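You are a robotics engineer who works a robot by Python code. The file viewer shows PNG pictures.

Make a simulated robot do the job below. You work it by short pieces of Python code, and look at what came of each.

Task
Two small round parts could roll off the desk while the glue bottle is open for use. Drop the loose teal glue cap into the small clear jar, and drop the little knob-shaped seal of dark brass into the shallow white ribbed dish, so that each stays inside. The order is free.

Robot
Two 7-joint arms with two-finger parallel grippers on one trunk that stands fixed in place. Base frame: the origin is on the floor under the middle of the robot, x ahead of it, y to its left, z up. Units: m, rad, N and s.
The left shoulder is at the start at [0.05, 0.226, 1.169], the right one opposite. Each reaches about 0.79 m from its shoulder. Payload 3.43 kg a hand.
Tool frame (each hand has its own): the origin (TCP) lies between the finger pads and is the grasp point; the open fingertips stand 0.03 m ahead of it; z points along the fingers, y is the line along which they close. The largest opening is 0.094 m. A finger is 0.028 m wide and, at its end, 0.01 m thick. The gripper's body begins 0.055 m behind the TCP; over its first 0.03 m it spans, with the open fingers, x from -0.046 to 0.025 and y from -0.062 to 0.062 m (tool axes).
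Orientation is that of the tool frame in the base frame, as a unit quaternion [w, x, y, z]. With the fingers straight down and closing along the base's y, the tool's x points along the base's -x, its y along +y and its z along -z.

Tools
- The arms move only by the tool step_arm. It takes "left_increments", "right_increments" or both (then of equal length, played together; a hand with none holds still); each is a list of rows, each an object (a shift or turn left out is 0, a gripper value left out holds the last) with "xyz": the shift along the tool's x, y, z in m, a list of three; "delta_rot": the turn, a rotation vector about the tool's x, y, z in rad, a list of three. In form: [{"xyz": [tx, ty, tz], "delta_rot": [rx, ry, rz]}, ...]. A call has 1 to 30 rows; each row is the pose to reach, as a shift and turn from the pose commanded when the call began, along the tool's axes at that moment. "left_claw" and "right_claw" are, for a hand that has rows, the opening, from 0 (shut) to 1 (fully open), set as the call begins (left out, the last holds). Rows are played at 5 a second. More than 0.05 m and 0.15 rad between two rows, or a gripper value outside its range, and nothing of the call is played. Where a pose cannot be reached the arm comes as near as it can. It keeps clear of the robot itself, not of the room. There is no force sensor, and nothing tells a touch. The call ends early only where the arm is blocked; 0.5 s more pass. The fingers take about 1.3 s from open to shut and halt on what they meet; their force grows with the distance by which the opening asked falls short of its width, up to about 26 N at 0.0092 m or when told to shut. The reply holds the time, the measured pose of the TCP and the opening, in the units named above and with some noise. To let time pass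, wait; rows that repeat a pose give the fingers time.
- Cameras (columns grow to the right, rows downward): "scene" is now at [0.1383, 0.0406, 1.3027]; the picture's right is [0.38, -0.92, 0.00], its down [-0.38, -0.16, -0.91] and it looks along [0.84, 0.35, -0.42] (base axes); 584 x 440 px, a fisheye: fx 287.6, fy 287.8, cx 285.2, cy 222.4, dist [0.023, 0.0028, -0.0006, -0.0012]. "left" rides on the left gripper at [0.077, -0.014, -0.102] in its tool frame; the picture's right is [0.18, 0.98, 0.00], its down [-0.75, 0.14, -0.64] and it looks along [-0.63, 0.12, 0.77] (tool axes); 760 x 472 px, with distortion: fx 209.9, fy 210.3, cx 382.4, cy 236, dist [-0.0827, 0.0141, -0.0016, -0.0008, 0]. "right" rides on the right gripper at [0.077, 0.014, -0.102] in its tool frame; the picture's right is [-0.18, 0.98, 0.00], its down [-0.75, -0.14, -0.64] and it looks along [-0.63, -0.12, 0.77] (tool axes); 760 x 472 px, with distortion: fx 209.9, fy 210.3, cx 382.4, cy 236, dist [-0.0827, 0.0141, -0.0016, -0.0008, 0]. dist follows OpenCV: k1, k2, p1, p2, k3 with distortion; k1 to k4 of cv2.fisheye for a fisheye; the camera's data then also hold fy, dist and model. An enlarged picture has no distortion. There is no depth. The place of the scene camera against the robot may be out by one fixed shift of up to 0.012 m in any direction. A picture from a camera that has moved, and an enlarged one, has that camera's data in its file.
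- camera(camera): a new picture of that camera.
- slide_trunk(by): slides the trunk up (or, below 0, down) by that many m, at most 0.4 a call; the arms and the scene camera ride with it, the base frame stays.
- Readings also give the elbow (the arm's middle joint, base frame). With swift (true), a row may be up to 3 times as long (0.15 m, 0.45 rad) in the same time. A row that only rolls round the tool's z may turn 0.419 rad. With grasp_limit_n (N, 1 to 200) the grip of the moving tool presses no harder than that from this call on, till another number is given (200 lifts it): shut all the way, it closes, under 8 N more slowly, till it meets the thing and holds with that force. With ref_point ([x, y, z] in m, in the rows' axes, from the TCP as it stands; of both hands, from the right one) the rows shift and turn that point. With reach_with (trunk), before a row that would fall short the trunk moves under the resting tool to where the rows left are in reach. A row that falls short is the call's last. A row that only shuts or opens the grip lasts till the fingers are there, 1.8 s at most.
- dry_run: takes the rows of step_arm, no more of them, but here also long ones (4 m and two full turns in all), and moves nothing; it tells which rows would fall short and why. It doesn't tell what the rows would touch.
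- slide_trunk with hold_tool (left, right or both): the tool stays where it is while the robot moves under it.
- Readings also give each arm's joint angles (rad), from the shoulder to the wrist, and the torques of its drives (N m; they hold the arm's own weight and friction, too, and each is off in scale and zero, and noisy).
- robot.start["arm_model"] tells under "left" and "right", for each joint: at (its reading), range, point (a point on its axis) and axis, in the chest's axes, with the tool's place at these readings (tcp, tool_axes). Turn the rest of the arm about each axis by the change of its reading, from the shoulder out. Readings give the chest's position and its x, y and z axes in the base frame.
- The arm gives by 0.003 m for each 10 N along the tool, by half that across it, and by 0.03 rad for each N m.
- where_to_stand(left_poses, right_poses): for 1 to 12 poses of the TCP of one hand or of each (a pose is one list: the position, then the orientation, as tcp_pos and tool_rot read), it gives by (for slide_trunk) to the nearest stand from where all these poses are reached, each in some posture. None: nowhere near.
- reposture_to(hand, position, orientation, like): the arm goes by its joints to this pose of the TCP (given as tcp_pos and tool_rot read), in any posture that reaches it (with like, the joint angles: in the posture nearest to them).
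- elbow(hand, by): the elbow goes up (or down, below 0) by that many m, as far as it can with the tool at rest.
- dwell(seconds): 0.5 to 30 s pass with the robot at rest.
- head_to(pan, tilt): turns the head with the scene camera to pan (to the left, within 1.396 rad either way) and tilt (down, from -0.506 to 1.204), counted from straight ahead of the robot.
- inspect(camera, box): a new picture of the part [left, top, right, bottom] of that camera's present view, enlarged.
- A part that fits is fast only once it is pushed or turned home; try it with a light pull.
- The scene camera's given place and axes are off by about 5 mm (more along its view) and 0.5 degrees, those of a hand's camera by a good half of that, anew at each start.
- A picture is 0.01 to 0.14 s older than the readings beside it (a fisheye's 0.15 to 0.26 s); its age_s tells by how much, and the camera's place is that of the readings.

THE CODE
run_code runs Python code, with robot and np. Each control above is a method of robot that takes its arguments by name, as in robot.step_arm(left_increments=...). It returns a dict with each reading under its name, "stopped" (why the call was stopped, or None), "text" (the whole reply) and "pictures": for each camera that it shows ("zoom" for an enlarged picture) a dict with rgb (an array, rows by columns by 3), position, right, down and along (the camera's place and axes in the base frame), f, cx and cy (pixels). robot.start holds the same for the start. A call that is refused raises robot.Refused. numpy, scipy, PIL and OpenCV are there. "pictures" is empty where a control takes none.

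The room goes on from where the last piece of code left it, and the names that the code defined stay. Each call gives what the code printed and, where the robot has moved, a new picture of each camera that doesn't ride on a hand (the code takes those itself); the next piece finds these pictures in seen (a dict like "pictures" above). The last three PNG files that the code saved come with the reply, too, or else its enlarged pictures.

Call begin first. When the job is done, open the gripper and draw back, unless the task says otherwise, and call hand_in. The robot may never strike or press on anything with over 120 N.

Request:
begin()

```text
The code runs in /workdir/runs/start0.
t: 0.0
left_tcp_pos: [0.342, 0.4508, 1.0999]
left_tool_rot: [0.001, 0.0, 1.0, 0.0]
left_opening: 0.0938
left_joint angles: [0.935, 1.492, -0.49, 1.866, 1.66, -2.011, 0.368]
left_joint torques: [5.83, 6.7, 6.06, 0.2, 0.05, 0.02, 0.03]
left_elbow: [0.0853, 0.529, 1.1655]
right_tcp_pos: [0.4062, 0.0514, 1.0237]
right_tool_rot: [0.0, 0.0, 1.0, 0.001]
right_opening: 0.0939
right_joint angles: [1.517, 0.089, -1.365, 1.557, -1.628, 1.772, -1.684]
right_joint torques: [12.22, -0.58, 6.4, -0.33, -0.15, -0.05, 0.05]
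right_elbow: [0.3554, -0.2323, 1.1545]
trunk travel left (down, up): [-0.196, 0.07]
chest position: [0.0001, -0.0003, 1.1688]
chest axes: [[1.0, 0.0, 0.0], [0.0, 1.0, 0.0], [0.0, 0.0, 1.0]]
head pan, tilt: [0.391, 0.429]
at 0 s; pictures: scene
```

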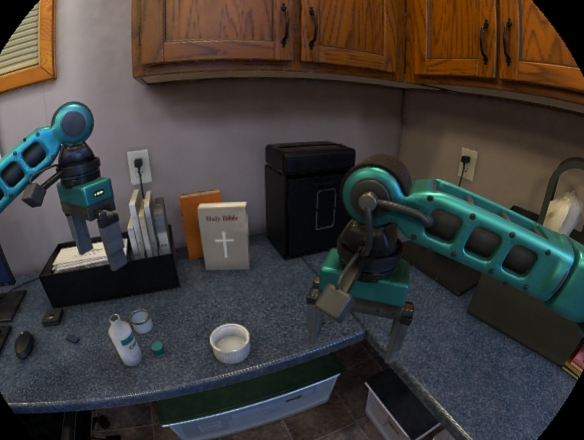

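```python
from PIL import Image
import cv2
def save(p,name,scale=1):
    im=Image.fromarray(p['rgb'])
    if scale!=1: im=im.resize((int(im.width*scale),int(im.height*scale)),Image.LANCZOS)
    im.save(name)
def info(p): return {k:(np.round(v,4).tolist() if isinstance(v,(np.ndarray,list,float)) else v) for k,v in p.items() if k!='rgb'}
print({k:v for k,v in robot.start.items() if k not in('pictures','text')})
r=robot.inspect(camera='scene',box=[0,270,280,420]); z0=r['pictures']['zoom']; save(z0,'z.png'); print(info(z0), z0['rgb'].shape)
l0=robot.camera(camera='left')['pictures']['left']; save(l0,'l.png',1.5); print(info(l0))
r0=robot.camera(camera='right')['pictures']['right']; save(r0,'r.png',1.5); print(info(r0))
```

```text
{'stopped': None, 't': 0.0, 'left_tcp_pos': [0.342, 0.4508, 1.0999], 'left_tool_rot': [0.001, 0.0, 1.0, 0.0], 'left_opening': 0.0938, 'left_joint angles': [0.935, 1.492, -0.49, 1.866, 1.66, -2.011, 0.368], 'left_joint torques': [5.83, 6.7, 6.06, 0.2, 0.05, 0.02, 0.03], 'left_elbow': [0.0853, 0.529, 1.1655], 'right_tcp_pos': [0.4062, 0.0514, 1.0237], 'right_tool_rot': [0.0, 0.0, 1.0, 0.001], 'right_opening': 0.0939, 'right_joint angles': [1.517, 0.089, -1.365, 1.557, -1.628, 1.772, -1.684], 'right_joint torques': [12.22, -0.58, 6.4, -0.33, -0.15, -0.05, 0.05], 'right_elbow': [0.3554, -0.2323, 1.1545], 'trunk travel left (down, up)': [-0.196, 0.07], 'chest position': [0.0001, -0.0003, 1.1688], 'chest axes': [[1.0, 0.0, 0.0], [0.0, 1.0, 0.0], [0.0, 0.0, 1.0]], 'head pan, tilt': [0.391, 0.429], 'arm_model': {'left': {'at': [0.9348, 1.49173, -0.49114, 1.86646, 1.65981, -2.0101, 0.36844], 'range': [[-1.15192, 2.96706], [-0.40143, 2.56563], [-2.56563, 2.56563], [0.03491, 2.51327], [-2.86234, 2.86234], [-2.00713, 2.00713], [-3.00197, 3.00197]], 'point': [[0.05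, 0.1612, 0.0], [0.05, 0.2256, 0.0], [0.0558, 0.3165, -0.0043], [0.0873, 0.5277, -0.0056], [0.1732, 0.5159, 0.036], [0.342, 0.4507, 0.121], [0.342, 0.4507, 0.066]], 'axis': [[0.0, -1.0, 0.0], [0.5939, 0.0, 0.8045], [-0.0635, -0.9969, 0.0469], [0.4271, -0.0696, -0.9015], [-0.8443, 0.326, -0.4252], [-0.3602, -0.9329, -0.0001], [0.0, -0.0001, 1.0]], 'slides': [False, False, False, False, False, False, False], 'tcp': [0.342, 0.4508, -0.069], 'tool_axes': [[-1.0, 0.0001, 0.0], [0.0001, 1.0, 0.0001], [0.0, 0.0001, -1.0]]}, 'right': {'at': [1.51617, 0.08849, -1.36432, 1.55771, -1.62909, 1.77133, -1.68389], 'range': [[-1.15192, 2.96706], [-0.40143, 2.56563], [-2.56563, 2.56563], [0.03491, 2.51327], [-2.86234, 2.86234], [-2.00713, 2.00713], [-3.00197, 3.00197]], 'point': [[0.05, -0.1612, 0.0], [0.05, -0.2256, 0.0], [0.1406, -0.2337, -0.005], [0.3541, -0.233, -0.0125], [0.3844, -0.1434, 0.0051], [0.4065, 0.0513, 0.0449], [0.4065, 0.0513, -0.0101]], 'axis': [[0.0, -1.0, 0.0], [-0.0547, 0.0, -0.9985], [0.9946, -0.0883, -0.0545], [0.0354, -0.2041, 0.9783], [0.1106, 0.9737, 0.1992], [-0.9936, 0.1129, -0.0001], [0.0001, -0.0001, -1.0]], 'slides': [False, False, False, False, False, False, False], 'tcp': [0.4065, 0.0513, -0.1451], 'tool_axes': [[-1.0, -0.0001, -0.0001], [-0.0001, 1.0, -0.0001], [0.0001, -0.0001, -1.0]]}}}
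{'position': [0.1383, 0.0406, 1.3027], 'right': [0.3811, -0.9245, 0.0], 'down': [-0.3849, -0.1587, -0.9092], 'along': [0.8406, 0.3465, -0.4163], 'f': 274.7, 'cx': 588.9, 'cy': -5.2, 'age_s': 0.188} (584, 584, 3)
{'position': [0.2647, 0.4359, 1.201], 'right': [-0.1834, 0.983, -0.0006], 'down': [0.7535, 0.1411, 0.6421], 'along': [0.6313, 0.1173, -0.7666], 'f': 209.9, 'cx': 382.4, 'cy': 236.0, 'fy': 210.3, 'dist': [-0.0827, 0.0141, -0.0016, -0.0008, 0.0], 'model': 'radial', 'age_s': 0.033}
{'position': [0.3289, 0.0667, 1.1255], 'right': [0.1846, 0.9828, -0.0001], 'down': [0.7534, -0.1415, 0.6423], 'along': [0.6312, -0.1186, -0.7665], 'f': 209.9, 'cx': 382.4, 'cy': 236.0, 'fy': 210.3, 'dist': [-0.0827, 0.0141, -0.0016, -0.0008, 0.0], 'model': 'radial', 'age_s': 0.032}
at 0 s; pictures: z.png, l.png, r.png
```

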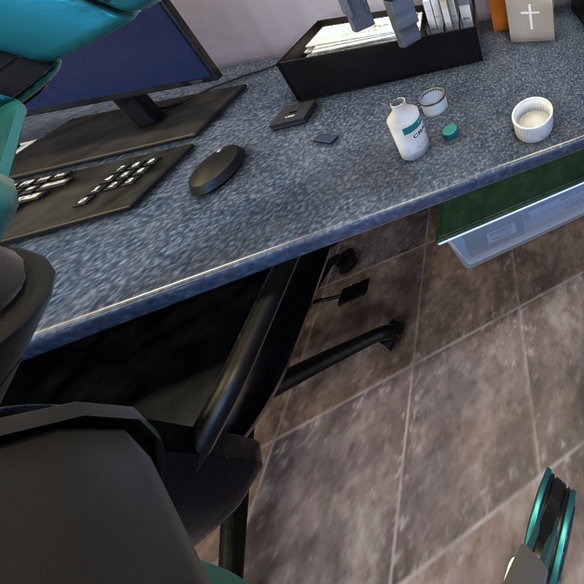

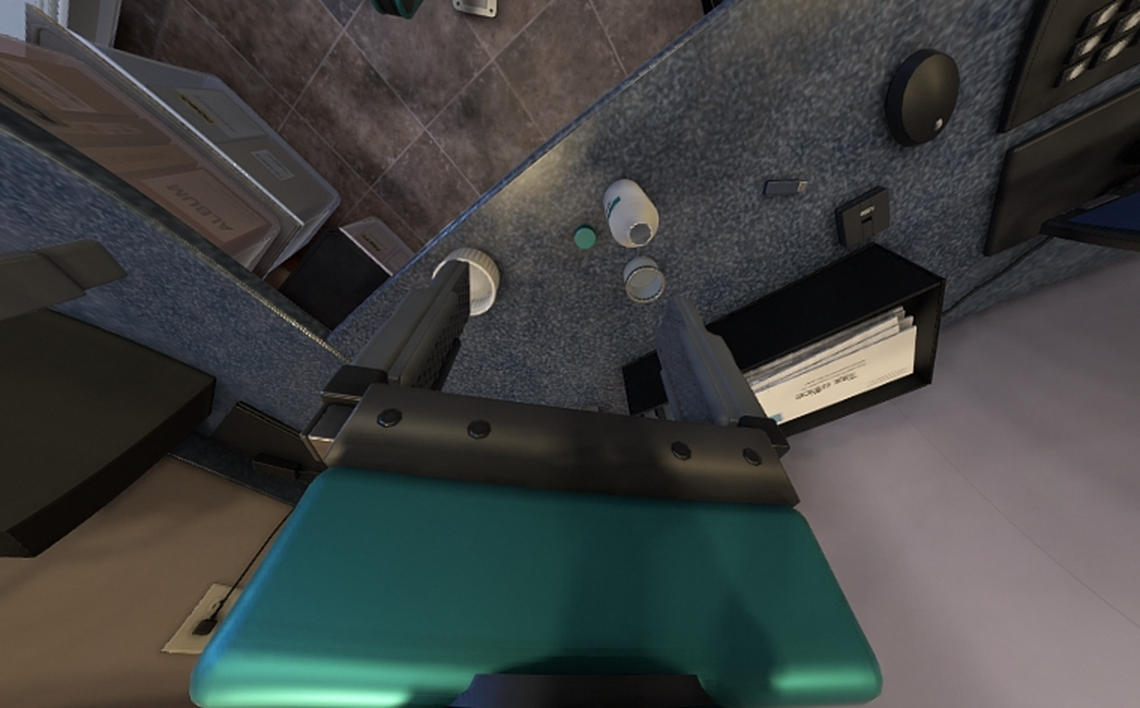

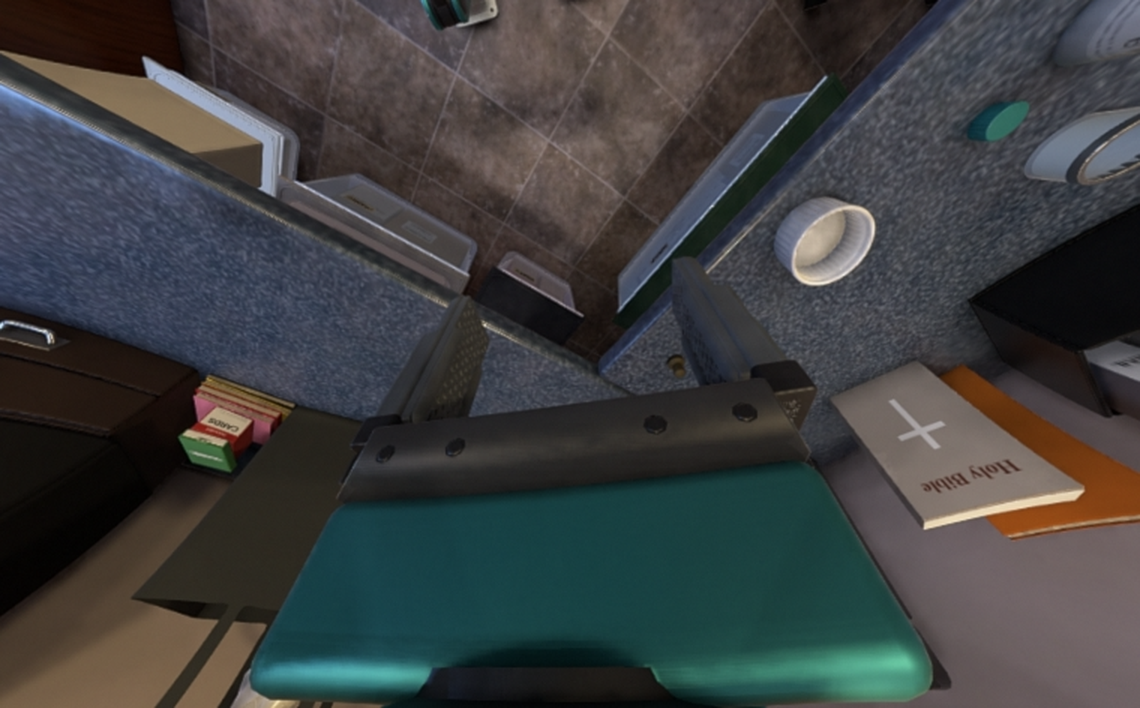

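```python
from scipy.spatial.transform import Rotation as Rot
def ray(p,u,v):
    f=p['f']; fy=p.get('fy',f)
    K=np.array([[f,0,p['cx']],[0,fy,p['cy']],[0,0,1.]])
    pt=np.array([[[u,v]]],float)
    m=p.get('model')
    if m is None: x,y=(u-p['cx'])/f,(v-p['cy'])/fy
    elif 'fish' in m: x,y=cv2.fisheye.undistortPoints(pt,K,np.array(p['dist'],float))[0,0]
    else: x,y=cv2.undistortPointsIter(pt,K,np.array(p['dist'],float),None,None,(3,100,1e-9))[0,0]
    d=x*np.array(p['right'])+y*np.array(p['down'])+np.array(p['along'])
    return np.array(p['position'],float),d/np.linalg.norm(d)
def proj(p,X):
    X=np.atleast_2d(np.array(X,float))-np.array(p['position'])
    c=np.stack([X@np.array(p['right']),X@np.array(p['down']),X@np.array(p['along'])],1)
    f=p['f']; fy=p.get('fy',f)
    K=np.array([[f,0,p['cx']],[0,fy,p['cy']],[0,0,1.]]); m=p.get('model')
    if m is None: return c[:,:2]/c[:,2:]*[f,fy]+[p['cx'],p['cy']]
    if 'fish' in m: return cv2.fisheye.projectPoints(c[None],np.zeros(3),np.zeros(3),K,np.array(p['dist'],float))[0][0]
    return cv2.projectPoints(c,np.zeros(3),np.zeros(3),K,np.array(p['dist'],float))[0][:,0]
def tri(rs):
    A=np.zeros((3,3));b=np.zeros(3)
    for o,d in rs:
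        M=np.eye(3)-np.outer(d,d);A+=M;b+=M@o
    X=np.linalg.solve(A,b)
    return X.round(4),[round(float(np.linalg.norm(np.cross(X-o,d))),4) for o,d in rs]
def onz(p,u,v,z):
    o,d=ray(p,u,v); return (o+d*(z-o[2])/d[2]).round(4)
s0=robot.start['pictures']['scene']; print(info(s0))
print('cap',tri([ray(s0,157.5,346),ray(l0,585/1.5,238/1.5),ray(r0,1007/1.5,120/1.5)]))
print('dish',tri([ray(s0,230,337),ray(r0,833/1.5,243/1.5)]))
print('jar',tri([ray(s0,139,316),ray(l0,645/1.5,283/1.5)]))
print('bottle',tri([ray(s0,114,317),ray(l0,640/1.5,233/1.5)]))
a=robot.inspect(camera='left',box=[350,100,470,220])['pictures']['zoom']; save(a,'a.png'); print(info(a))
b=robot.inspect(camera='right',box=[410,205,490,285])['pictures']['zoom']; save(b,'b.png'); print(info(b))
c=robot.inspect(camera='scene',box=[95,290,195,390])['pictures']['zoom']; save(c,'c.png'); print(info(c))
```

```text
{'position': [0.1383, 0.0406, 1.3027], 'right': [0.3811, -0.9245, 0.0], 'down': [-0.3849, -0.1587, -0.9092], 'along': [0.8406, 0.3465, -0.4163], 'f': 287.6, 'cx': 285.2, 'cy': 222.4, 'fy': 287.8, 'dist': [0.023, 0.0028, -0.0006, -0.0012], 'model': 'fisheye', 'age_s': 0.188}
cap (array([0.4088, 0.4774, 0.7844]), [0.0068, 0.0012, 0.0061])
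dish (array([0.486, 0.311, 0.828]), [0.0072, 0.0072])
jar (array([0.4419, 0.5642, 0.8226]), [0.0033, 0.0033])
bottle (array([0.3518, 0.5124, 0.9139]), [0.0027, 0.0027])
{'position': [0.2647, 0.4359, 1.201], 'right': [-0.1834, 0.983, -0.0006], 'down': [0.7535, 0.1411, 0.6421], 'along': [0.6313, 0.1173, -0.7666], 'f': 786.6, 'cx': 270.2, 'cy': 532.5, 'age_s': 0.033}
{'position': [0.3289, 0.0667, 1.1255], 'right': [0.1846, 0.9828, -0.0001], 'down': [0.7534, -0.1415, 0.6423], 'along': [0.6312, -0.1186, -0.7665], 'f': 1208.6, 'cx': -18.6, 'cy': 181.9, 'age_s': 0.032}
{'position': [0.1383, 0.0406, 1.3027], 'right': [0.3811, -0.9245, 0.0], 'down': [-0.3849, -0.1587, -0.9092], 'along': [0.8406, 0.3465, -0.4163], 'f': 1057.6, 'cx': 932.0, 'cy': -248.9, 'age_s': 0.188}
at 0 s; pictures: a.png, b.png, c.png
```

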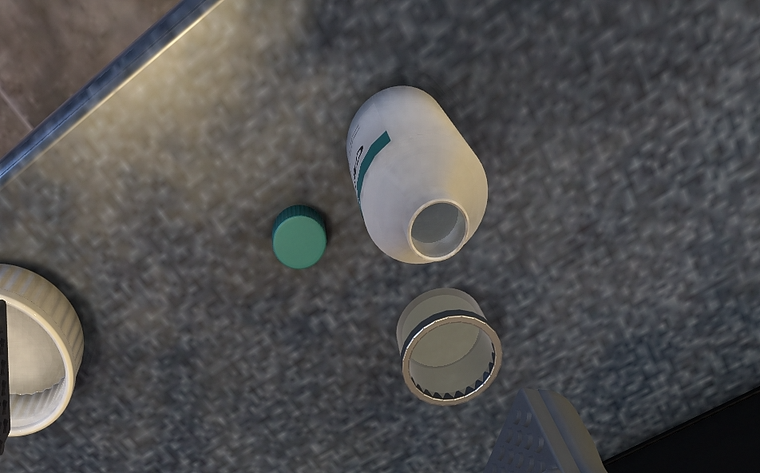

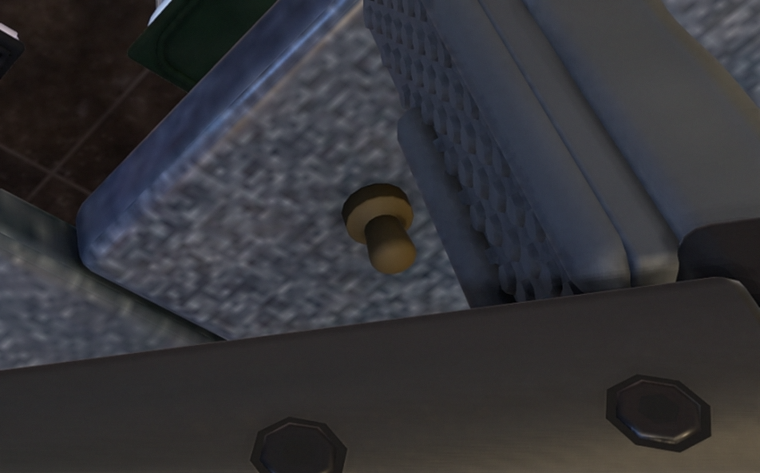

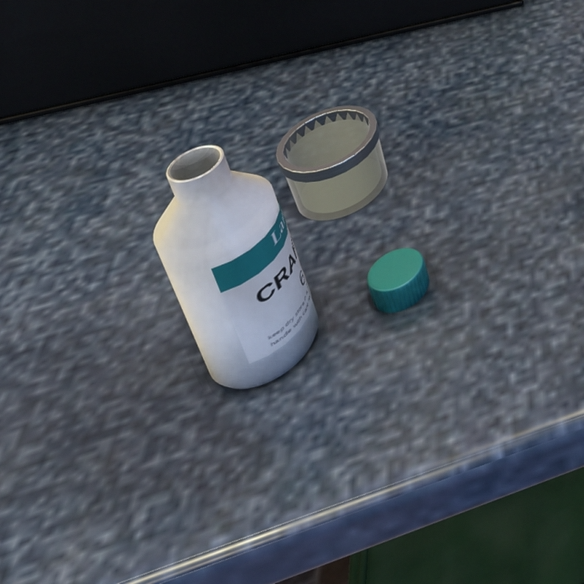

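```python
def Rq(q): return Rot.from_quat([q[1],q[2],q[3],q[0]])
def qR(R): x,y,z,w=R.as_quat(); return [w,x,y,z]
last=dict(robot.start)
cmd={h:(np.array(last[h+'_tcp_pos']),Rq(last[h+'_tool_rot'])) for h in('left','right')}
DOWN=Rq([0,0,1,0])
def Rdown(yaw=0,tilt=0):
    # yaw about base z (deg); tilt about tool y
    return Rot.from_euler('z',yaw,degrees=True)*DOWN*Rot.from_euler('y',tilt,degrees=True)
def mkrows(h,pos,R,step=0.03,rstep=0.12,hold=0):
    p0,R0=cmd[h]; pos=np.array(pos,float)
    d=R0.inv().apply(pos-p0); rv=(R0.inv()*R).as_rotvec()
    n=int(max(1,np.ceil(np.linalg.norm(d)/step),np.ceil(np.linalg.norm(rv)/rstep)))
    rows=[{'xyz':(d*i/n).tolist(),'delta_rot':(rv*i/n).tolist()} for i in range(1,n+1)]
    return rows+[rows[-1]]*hold
def report(r,h):
    global last
    last=r
    p=np.array(r[h+'_tcp_pos']);R=Rq(r[h+'_tool_rot'])
    print(h,'t',r['t'],'pos',p,'err',(p-cmd[h][0]).round(4),'rot err',round((cmd[h][1].inv()*R).magnitude(),4),'open',r[h+'_opening'],'elbow',r[h+'_elbow'],'stopped',r['stopped'])
def move(h,pos=None,R=None,claw=None,step=0.03,rstep=0.12,hold=0,**kw):
    if pos is None: pos=cmd[h][0]
    if R is None: R=cmd[h][1]
    rows=mkrows(h,pos,R,step,rstep,hold)
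    assert len(rows)<=30,len(rows)
    a={h+'_increments':rows}
    if claw is not None: a[h+'_claw']=claw
    r=robot.step_arm(**a,**kw)
    cmd[h]=(np.array(pos,float),R)
    report(r,h)
    if r['stopped'] or np.linalg.norm(np.array(r[h+'_tcp_pos'])-pos)>0.005:
        print(r['text']); raise RuntimeError('move short')
    return r
def dry(h,pos,R):
    r=robot.dry_run(**{h+'_increments':mkrows(h,pos,R)}); print(r['text'])
def cam(h): return robot.camera(camera=h)['pictures'][h]
def zoom(h,X,half=40):
    p=cam(h); u,v=proj(p,X)[0]
    H,W=p['rgb'].shape[:2]
    bx=[int(max(0,u-half)),int(max(0,v-half)),int(min(W,u+half)),int(min(H,v+half))]
    return robot.inspect(camera=h,box=bx)['pictures']['zoom']
print('cap',tri([ray(a,299.5,242),ray(c,395,268)]))
print('jar',tri([ray(a,451.5,360),ray(c,327,139)]))
print('bot',tri([ray(a,438,231),ray(c,196,163)]))
print('seal',onz(b,377,217,0.78))
dry('left',[0.40,0.40,1.05],DOWN)
dry('right',[0.58,0.12,1.0],DOWN)
```

```text
cap (array([0.4072, 0.4767, 0.7943]), [0.0021, 0.0021])
jar (array([0.4459, 0.5674, 0.8189]), [0.0026, 0.0026])
bot (array([0.3536, 0.5141, 0.9097]), [0.0016, 0.0016])
seal [0.6585 0.1586 0.78  ]
every row is in reach
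right hand would fall short: row 6, 7 (row 6: joint 2 at its end (1 is at the shoulder); short by 0.011 m and 0.0 rad; no clear posture reaches the last pose from here; it does with the tool turned by [0.367, -0.367, 0.0] rad about the base axes; with reach_with the robot looks for a place from which the rows are in reach)
at 0 s; pictures: scene
```

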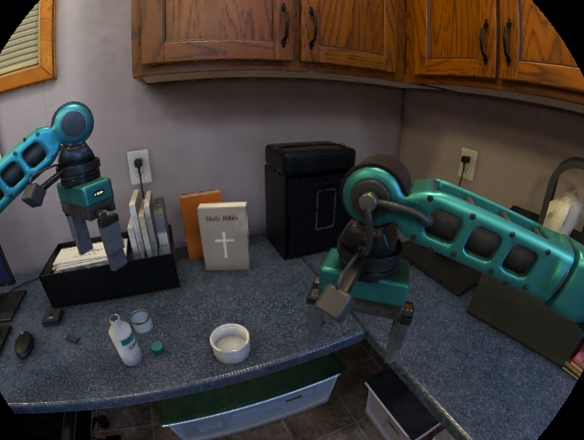

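```python
print('edge right',onz(r0,400,248,0.775),onz(r0,0,45,0.775),'edge left',onz(r0,490,160,0.775),onz(r0,620,10,0.775))
move('right',[0.48,0.08,1.0237],DOWN)
r1=cam('right'); b1=zoom('right',[0.6585,0.1586,0.79]); save(b1,'b1.png'); save(r1,'r1.png',1.5)
dry('right',[0.33,-0.2,1.05],DOWN)
```

```text
edge right [0.6602 0.0455 0.775 ] [ 0.2133 -0.4134  0.775 ] edge left [0.4851 0.2252 0.775 ] [0.3185 0.3656 0.775 ]
right t 1.3 pos [0.4795 0.0808 1.0238] err [-0.0005  0.0008  0.0001] rot err 0.002 open 0.0939 elbow [0.351, -0.1826, 1.177] stopped None
every row is in reach
at 1 s; pictures: scene, b1.png, r1.png
```

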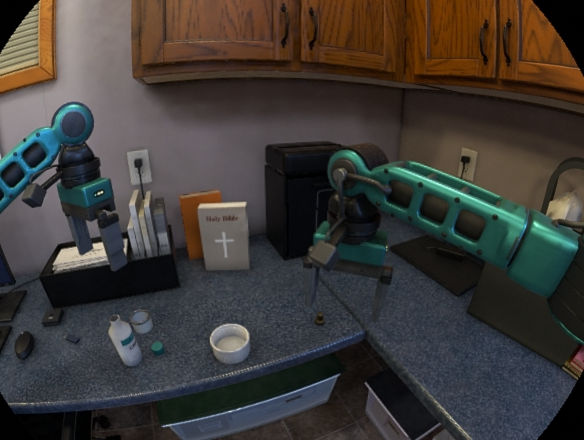

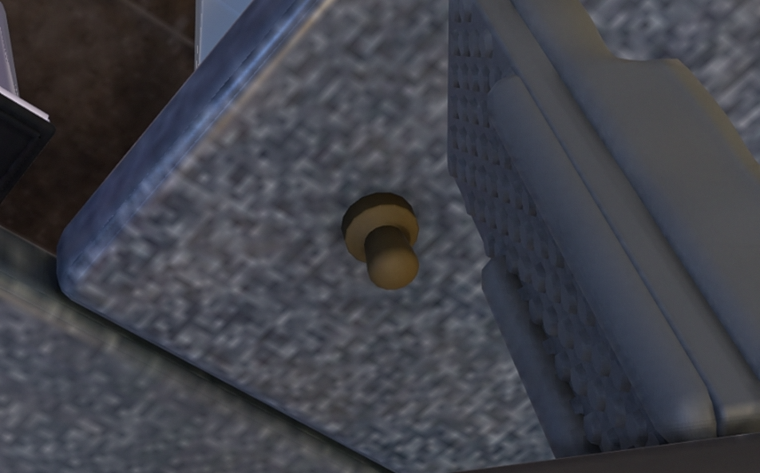

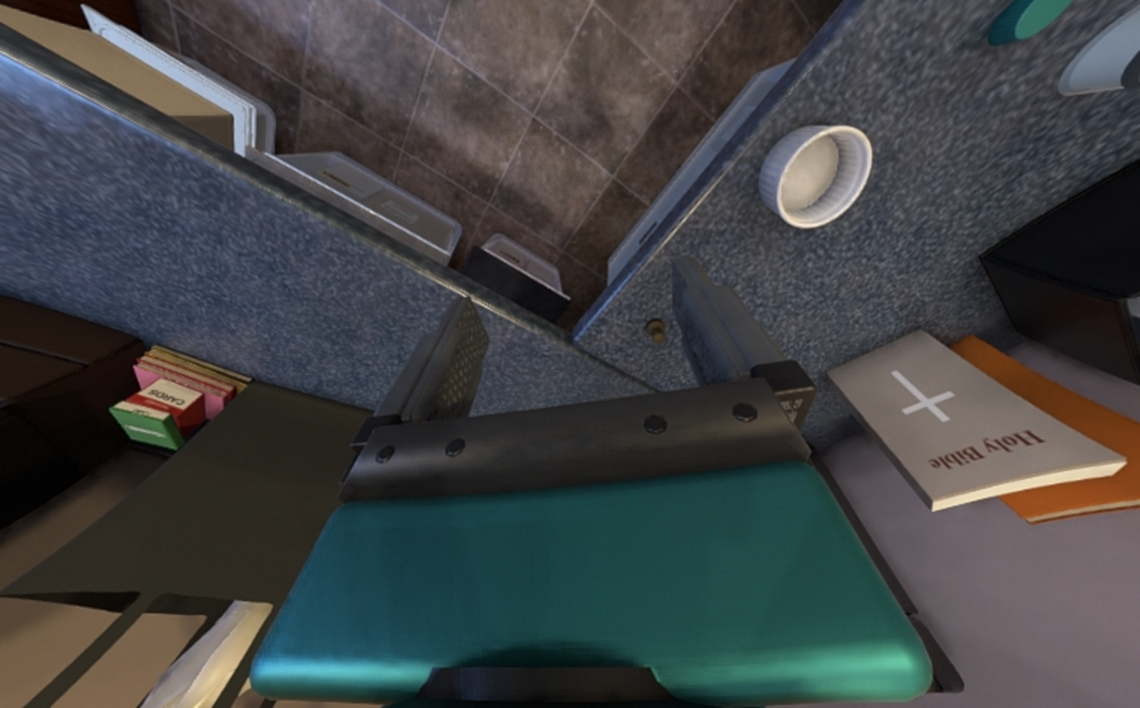

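```python
c1=robot.inspect(camera='scene',box=[290,290,350,350])['pictures']['zoom']; save(c1,'c1.png')
d1=robot.inspect(camera='scene',box=[195,305,265,375])['pictures']['zoom']; save(d1,'d1.png')
e1=zoom('right',[0.486,0.32,0.81],60); save(e1,'e1.png')
print(tri([ray(b,377,219),ray(b1,381,233)]))
print(tri([ray(b,392,253),ray(b1,393,266)]))
move('right',[0.36,-0.15,1.05],DOWN)
```

```text
(array([0.6813, 0.1649, 0.7572]), [0.0002, 0.0002])
(array([0.6805, 0.1652, 0.7785]), [0.0001, 0.0001])
right t 3.6 pos [ 0.36   -0.1487  1.0486] err [ 0.      0.0013 -0.0014] rot err 0.0045 open 0.0939 elbow [0.2771, -0.4261, 1.1812] stopped None
at 4 s; pictures: scene, c1.png, d1.png, e1.png
```

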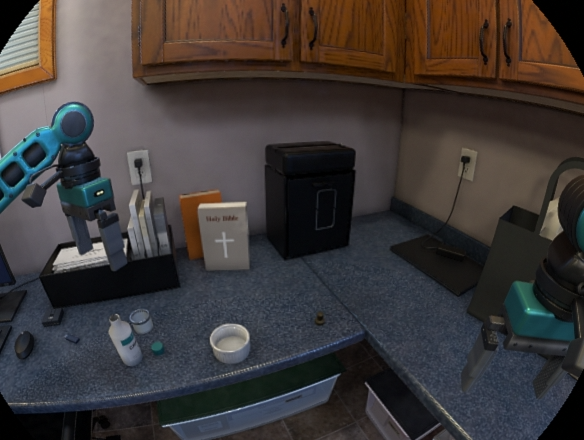

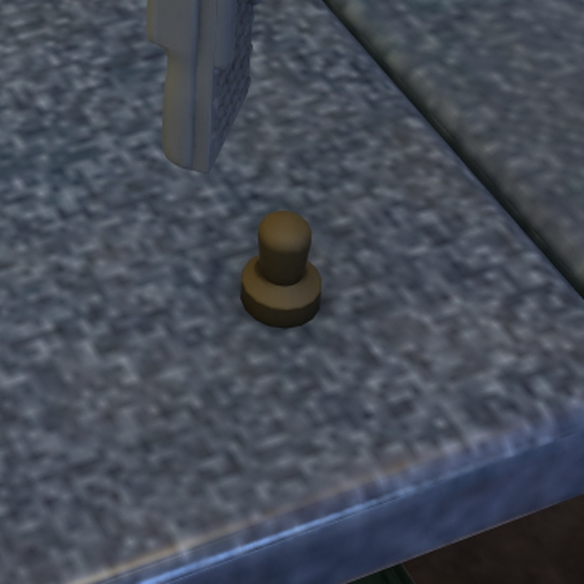

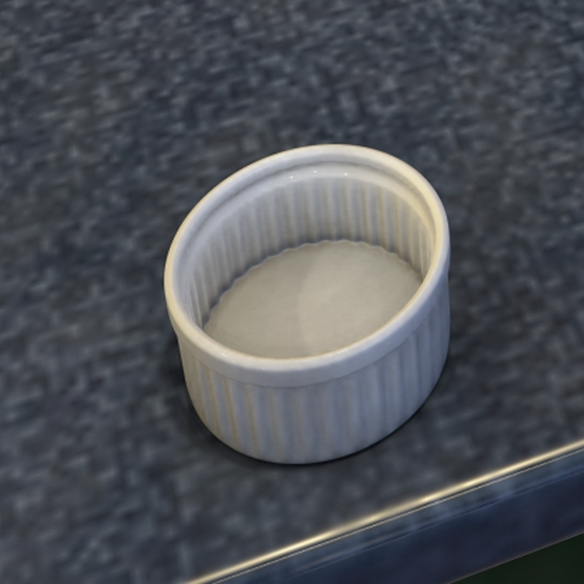

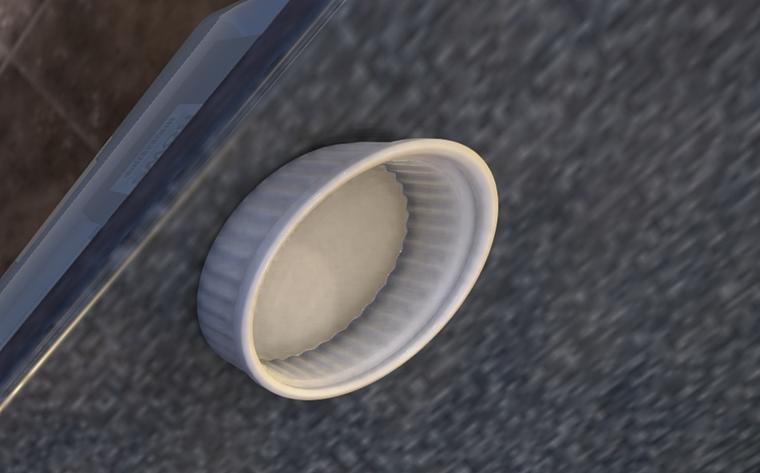

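```python
print('seal',tri([ray(b,377,219),ray(b1,381,233),ray(c1,281,283)]))
print('dish',tri([ray(d1,307,258),ray(e1,370,269)]))
move('left',[0.47,0.44,1.02],DOWN)
l1=cam('left'); save(l1,'l1.png',1.5)
a1=zoom('left',[0.41,0.52,0.80],70); save(a1,'a1.png')
d2=zoom('left',[0.51,0.33,0.80],50); save(d2,'d2.png')
```

```text
seal (array([0.6593, 0.1598, 0.7855]), [0.0041, 0.0004, 0.0038])
dish (array([0.4904, 0.3156, 0.8232]), [0.0031, 0.0031])
left t 5.2 pos [0.4702 0.4393 1.0185] err [ 0.0002 -0.0007 -0.0015] rot err 0.0 open 0.0938 elbow [0.1939, 0.4886, 1.119] stopped None
at 5 s; pictures: scene, l1.png, a1.png, d2.png
```

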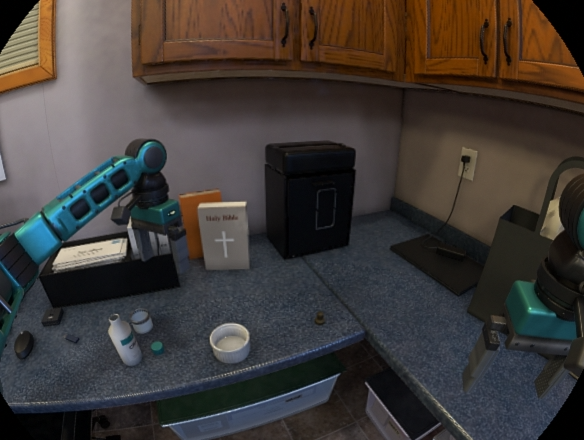

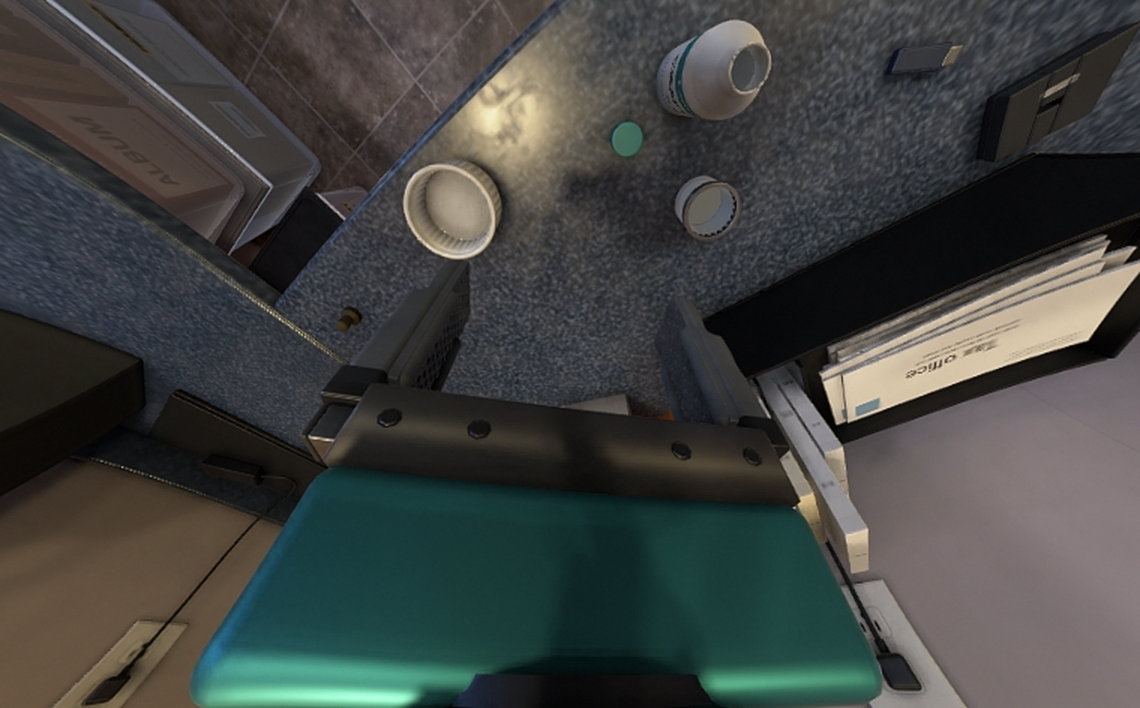

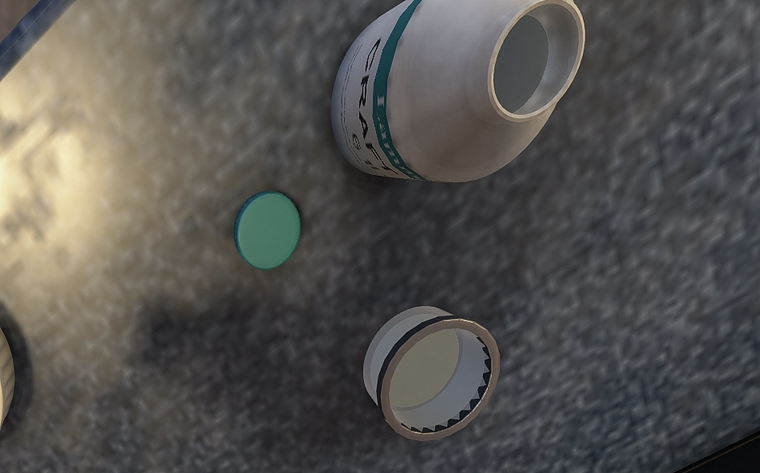

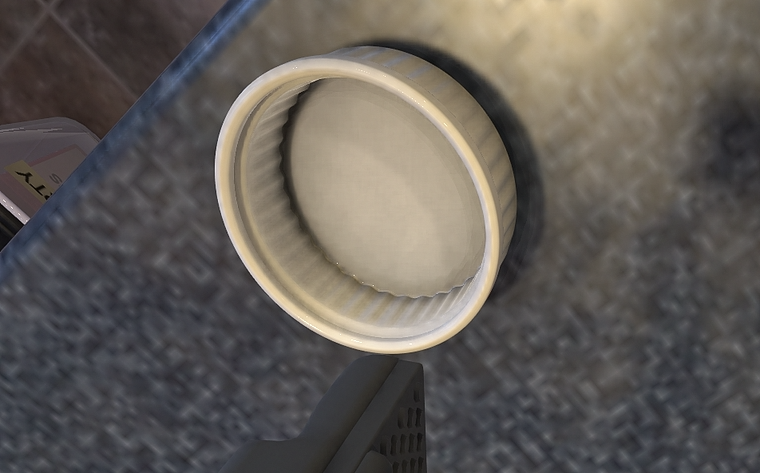

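```python
print('cap',tri([ray(a,299.5,242),ray(a1,269,230.5)]),tri([ray(a,299.5,242),ray(a1,269,230.5),ray(c,395,268)]))
print('jar',tri([ray(a,451.5,360),ray(a1,440,380)]))
print('bot',tri([ray(a,438,231),ray(a1,537,55)]))
print('dish',tri([ray(d1,307,258),ray(e1,370,269),ray(d2,357,205)]))
f1=zoom('left',[0.66,0.16,0.785],40); save(f1,'f1.png')
move('left',[0.50,0.29,1.0],DOWN)
l2=cam('left'); save(l2,'l2.png',1.5)
a2=zoom('left',[0.41,0.52,0.82],80); save(a2,'a2.png')
```

```text
cap (array([0.4108, 0.4786, 0.7772]), [0.0003, 0.0003]) (array([0.4084, 0.4768, 0.7929]), [0.0029, 0.0018, 0.0016])
jar (array([0.4515, 0.5738, 0.8008]), [0.0, 0.0])
bot (array([0.3561, 0.5178, 0.8953]), [0.0005, 0.0005])
dish (array([0.4949, 0.3222, 0.8135]), [0.0039, 0.0038, 0.0012])
left t 6.8 pos [0.4998 0.2902 0.9986] err [-0.0002  0.0002 -0.0014] rot err 0.0028 open 0.0938 elbow [0.2615, 0.4416, 1.1102] stopped None
at 7 s; pictures: scene, f1.png, l2.png, a2.png
```

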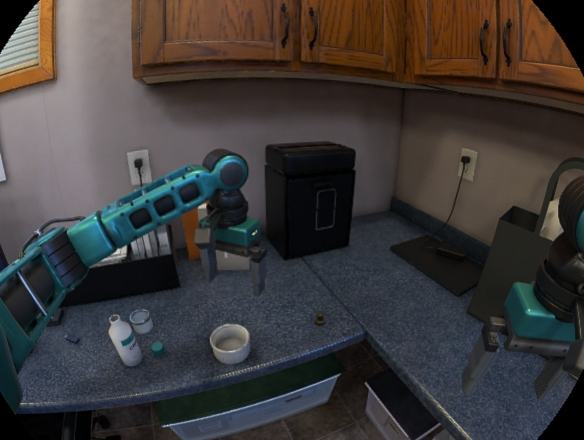

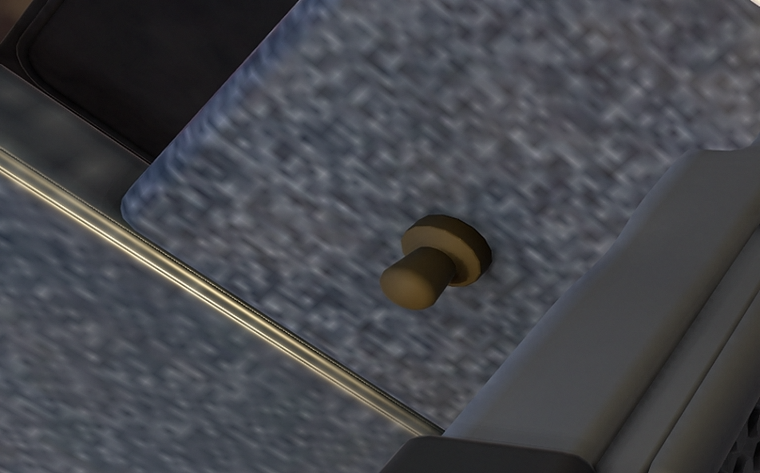

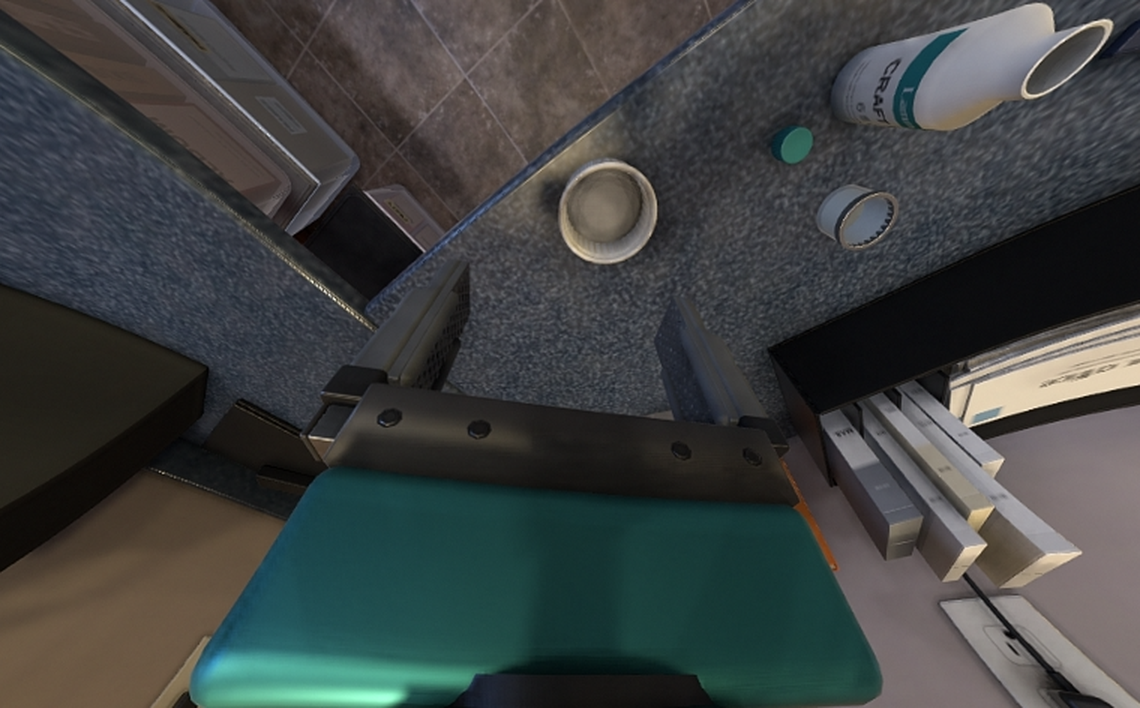

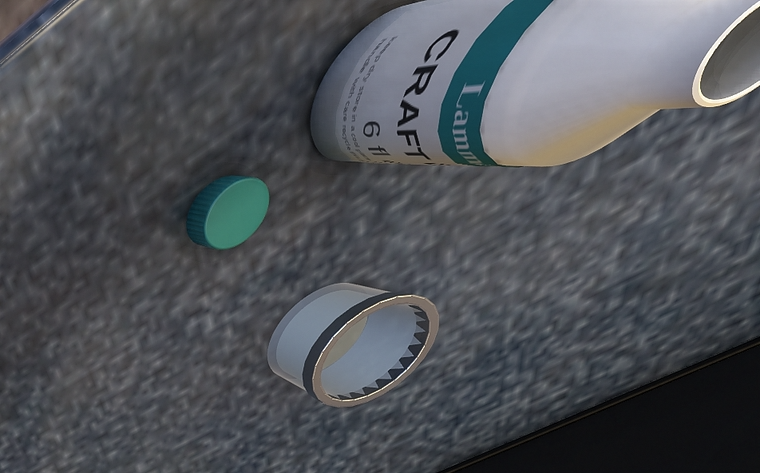

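```python
print('cap',tri([ray(a,299.5,242),ray(a1,269,230.5),ray(a2,237,212.5)]))
print('jar',tri([ray(a,451.5,360),ray(a1,440,380),ray(a2,375.5,350.5)]))
print('bot',tri([ray(a,438,231),ray(a1,537,55),ray(l2,1067/1.5,59/1.5)]))
print('dish',tri([ray(d2,357,205),ray(l2,608/1.5,213/1.5)]))
print('seal',tri([ray(b,377,219),ray(b1,381,233),ray(f1,442,256)]),tri([ray(b,392,253),ray(b1,393,266),ray(f1,407,285)]))
def circ(p,im,c,r,col=(255,0,0)):
    t=np.linspace(0,2*np.pi,60); P=np.array(c)+np.stack([r*np.cos(t),r*np.sin(t),0*t],1)
    uv=proj(p,P)
    for q in uv: cv2.circle(im,(int(round(q[0])),int(round(q[1]))),1,col,-1)
def over(p,L):
    im=p['rgb'].copy()
    for c_,r in L: circ(p,im,c_,r)
    return im
L=[([.4108,.4786,.777],.0145),([.4108,.4786,.761],.0145),([.4515,.5738,.8008],.027),([.4515,.5738,.761],.026),([.3561,.5178,.8953],.014),([.3561,.5178,.761],.026)]
Image.fromarray(np.vstack([over(a,L),over(a1,L),over(a2,L)])).save('o.png')
```

```text
cap (array([0.4106, 0.4785, 0.7774]), [0.0004, 0.0003, 0.0002])
jar (array([0.4508, 0.5732, 0.8025]), [0.0001, 0.0004, 0.0004])
bot (array([0.3559, 0.5178, 0.8949]), [0.0008, 0.0003, 0.0005])
dish (array([0.4973, 0.3209, 0.8057]), [0.0003, 0.0003])
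seal (array([0.6734, 0.1626, 0.7678]), [0.0016, 0.0006, 0.0017]) (array([0.6721, 0.1627, 0.7889]), [0.0015, 0.0003, 0.0014])
at 7 s; pictures: o.png
```

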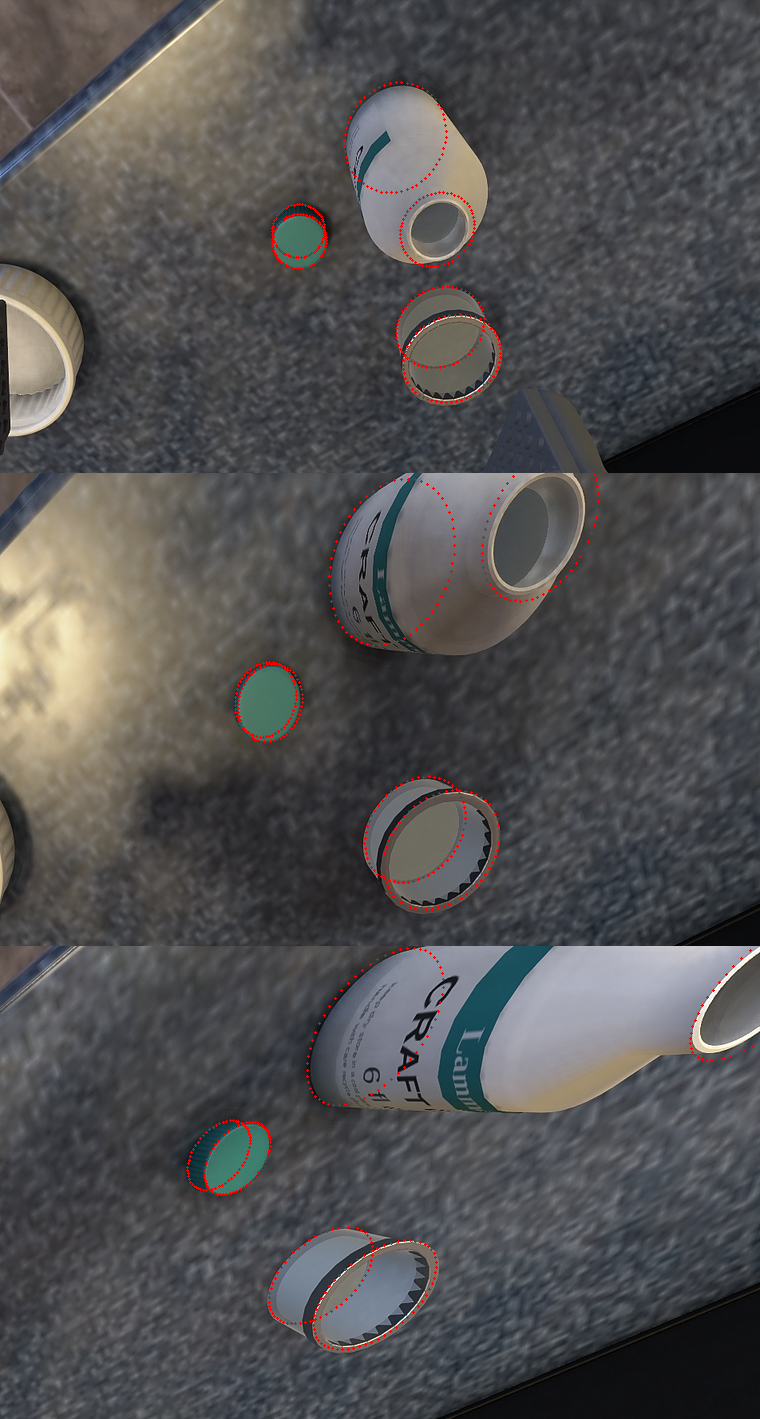

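```python
TZ=0.761
CAP=np.array([0.4106,0.4785,0.7774]); JAR=np.array([0.4508,0.5732,0.8025]); BOT=np.array([0.3559,0.5178,0.895]); DISH=np.array([0.4973,0.3209,0.8057]); SEAL=np.array([0.673,0.1627,0.768])
print('org corner',onz(l2,768/1.5,348/1.5,TZ),onz(l2,1139/1.5,187/1.5,TZ),onz(l1,1035/1.5,153/1.5,TZ))
print('org top corner',tri([ray(l2,818/1.5,413/1.5),ray(s0,173,252)]))
print('book',tri([ray(l2,985/1.5,545/1.5),ray(l1,868/1.5,527/1.5)]))
RB=Rdown(-35.7,30); zB=RB.apply([0,0,1]); print(RB.as_matrix().round(3))
G=np.array([CAP[0],CAP[1],0.771])-0.03*zB
print(G)
dry('left',G-0.15*zB,RB)
dry('left',G,RB)
dry('left',G+[JAR[0]-CAP[0],JAR[1]-CAP[1],0.045],RB)
print(robot.where_to_stand(left_poses=[list(G)+qR(RB),list(G-0.15*zB)+qR(RB),list(G+[JAR[0]-CAP[0],JAR[1]-CAP[1],0.045])+qR(RB)])['text'])
for t in(0,-10,-20,-30):
    R=Rdown(0,t); print(t,robot.where_to_stand(left_poses=[[0.673,0.1627,0.797]+qR(R),[0.673,0.1627,0.86]+qR(R)])['text'])
```

```text
org corner [0.6401 0.5994 0.761 ] [0.3713 0.87   0.761 ] [0.3297 0.9081 0.761 ]
org top corner (array([0.6101, 0.5601, 0.9174]), [0.0069, 0.0069])
book (array([0.7387, 0.8876, 0.9804]), [0.0055, 0.0055])
[[-0.703  0.584 -0.406]
 [ 0.505  0.812  0.292]
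 [ 0.5    0.    -0.866]]
[0.42278125 0.46974688 0.79698076]
every row is in reach
every row is in reach
every row is in reach
by: None
0 by: None
-10 by: None
-20 by: None
-30 by: -0.1
at 7 s; pictures: scene
```

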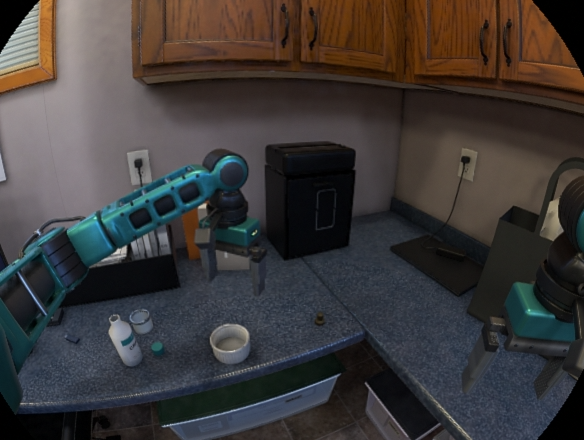

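```python
r=move('left',G-0.15*zB,RB,claw=0.58,step=0.02,rstep=0.08,hold=1)
print(r['left_joint angles'])
l3=cam('left'); save(l3,'l3.png',1.5)
a3=zoom('left',[0.41,0.52,0.80],75)
L=[(CAP,.014),([*CAP[:2],TZ],.014),(JAR,.027),([*JAR[:2],TZ],.026),(BOT,.012),([*BOT[:2],TZ],.026)]
Image.fromarray(over(a3,L)).save('a3.png')
s3=robot.inspect(camera='scene',box=[90,190,290,390])['pictures']['zoom']; save(s3,'s3.png',1.5)
```

```text
left t 9.6 pos [0.4822 0.4263 0.9277] err [-0.0015  0.0003  0.0008] rot err 0.0078 open 0.0546 elbow [0.2775, 0.4271, 1.1343] stopped None
[1.436, 0.794, -1.597, 1.058, 1.363, -1.916, -0.374]
at 10 s; pictures: scene, l3.png, a3.png, s3.png
```

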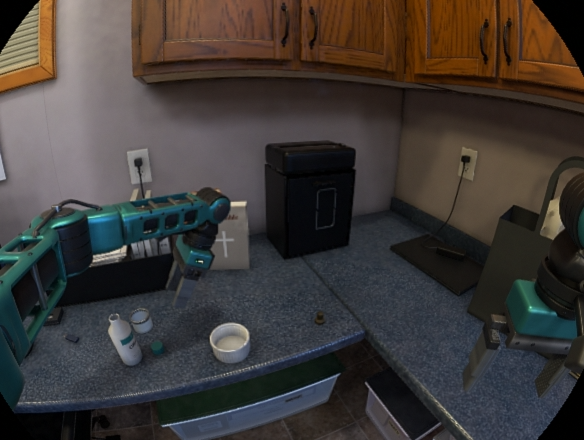

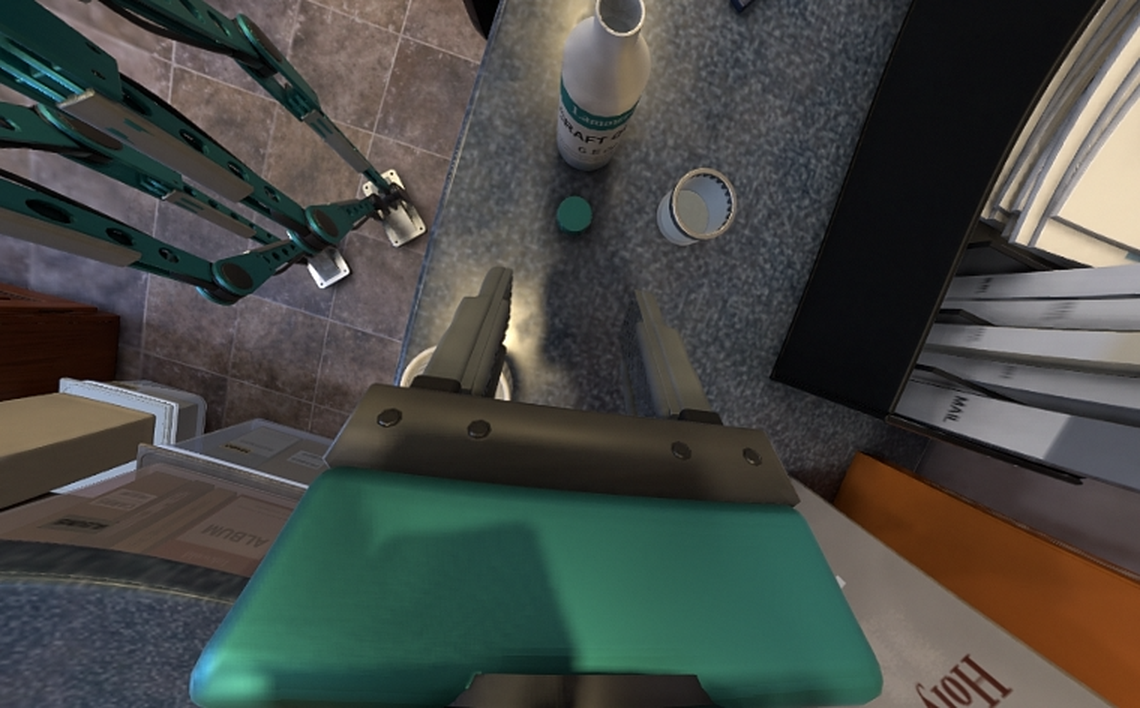

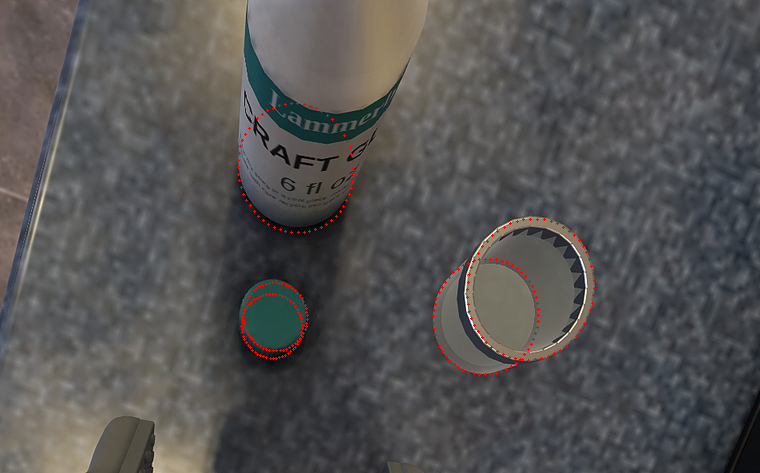

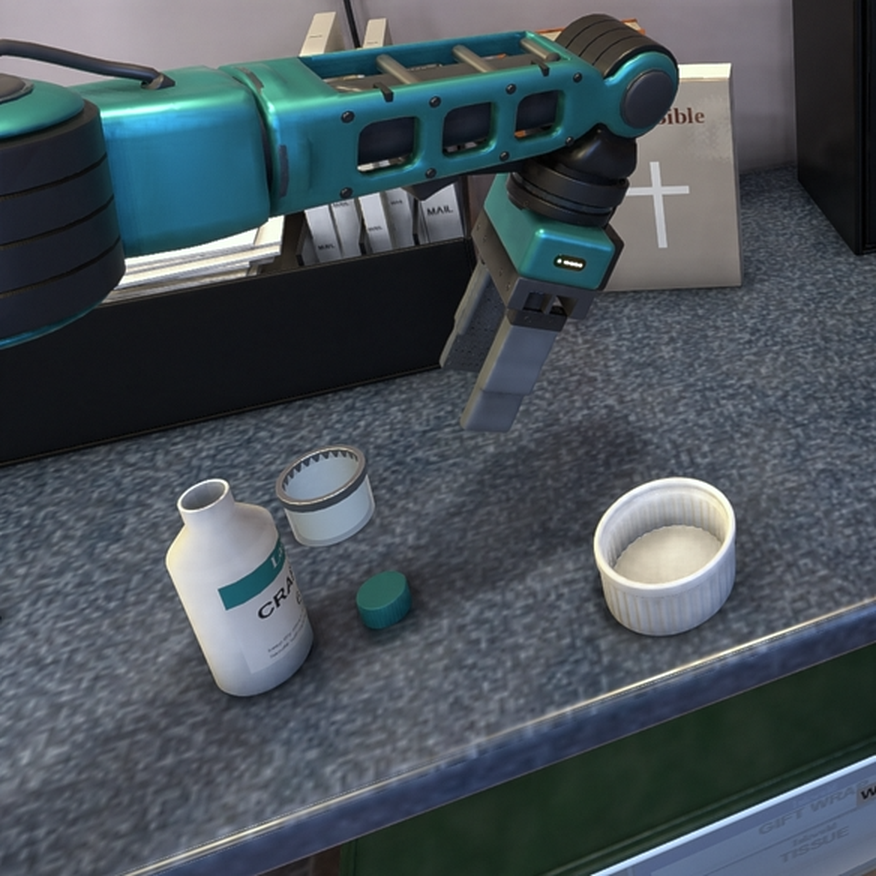

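```python
uB=np.array([np.cos(np.radians(144.3)),np.sin(np.radians(144.3)),0])
CAP=np.array([0.4100,0.4785,0.7774])
G=np.array([CAP[0],CAP[1],0.7715])+0.005*uB-0.03*zB
r=move('left',G-0.04*zB,RB,step=0.015,hold=2)
print(r['left_joint angles'],r['left_joint torques'])
def tipov(p,im,r,h='left'):
    P=np.array(r[h+'_tcp_pos']);R=Rq(r[h+'_tool_rot']);o=r[h+'_opening']/2
    for s in(-1,1):
        for x in np.linspace(-.014,.014,5):
            q=proj(p,P+R.apply([x,s*o,0.03]))[0]; cv2.circle(im,(int(round(q[0])),int(round(q[1]))),2,(255,255,0),-1)
    return im
a4=zoom('left',CAP,80)
L=[(CAP,.014),([*CAP[:2],TZ],.014),(JAR,.027),([*JAR[:2],TZ],.026),(BOT,.012),([*BOT[:2],TZ],.026)]
Image.fromarray(tipov(a4,over(a4,L),r)).resize((1140,710)).save('a4.png')
s4=robot.inspect(camera='scene',box=[90,240,240,390])['pictures']['zoom']; save(s4,'s4.png',1.5)
```

```text
left t 11.7 pos [0.4342 0.4597 0.8332] err [-0.0002 -0.0013  0.0011] rot err 0.0077 open 0.0546 elbow [0.2394, 0.4557, 1.1033] stopped None
[1.237, 0.908, -1.606, 1.14, 1.319, -1.71, -0.353] [12.02, 3.59, 4.92, 1.07, -0.1, -0.35, 0.11]
at 12 s; pictures: scene, a4.png, s4.png
```

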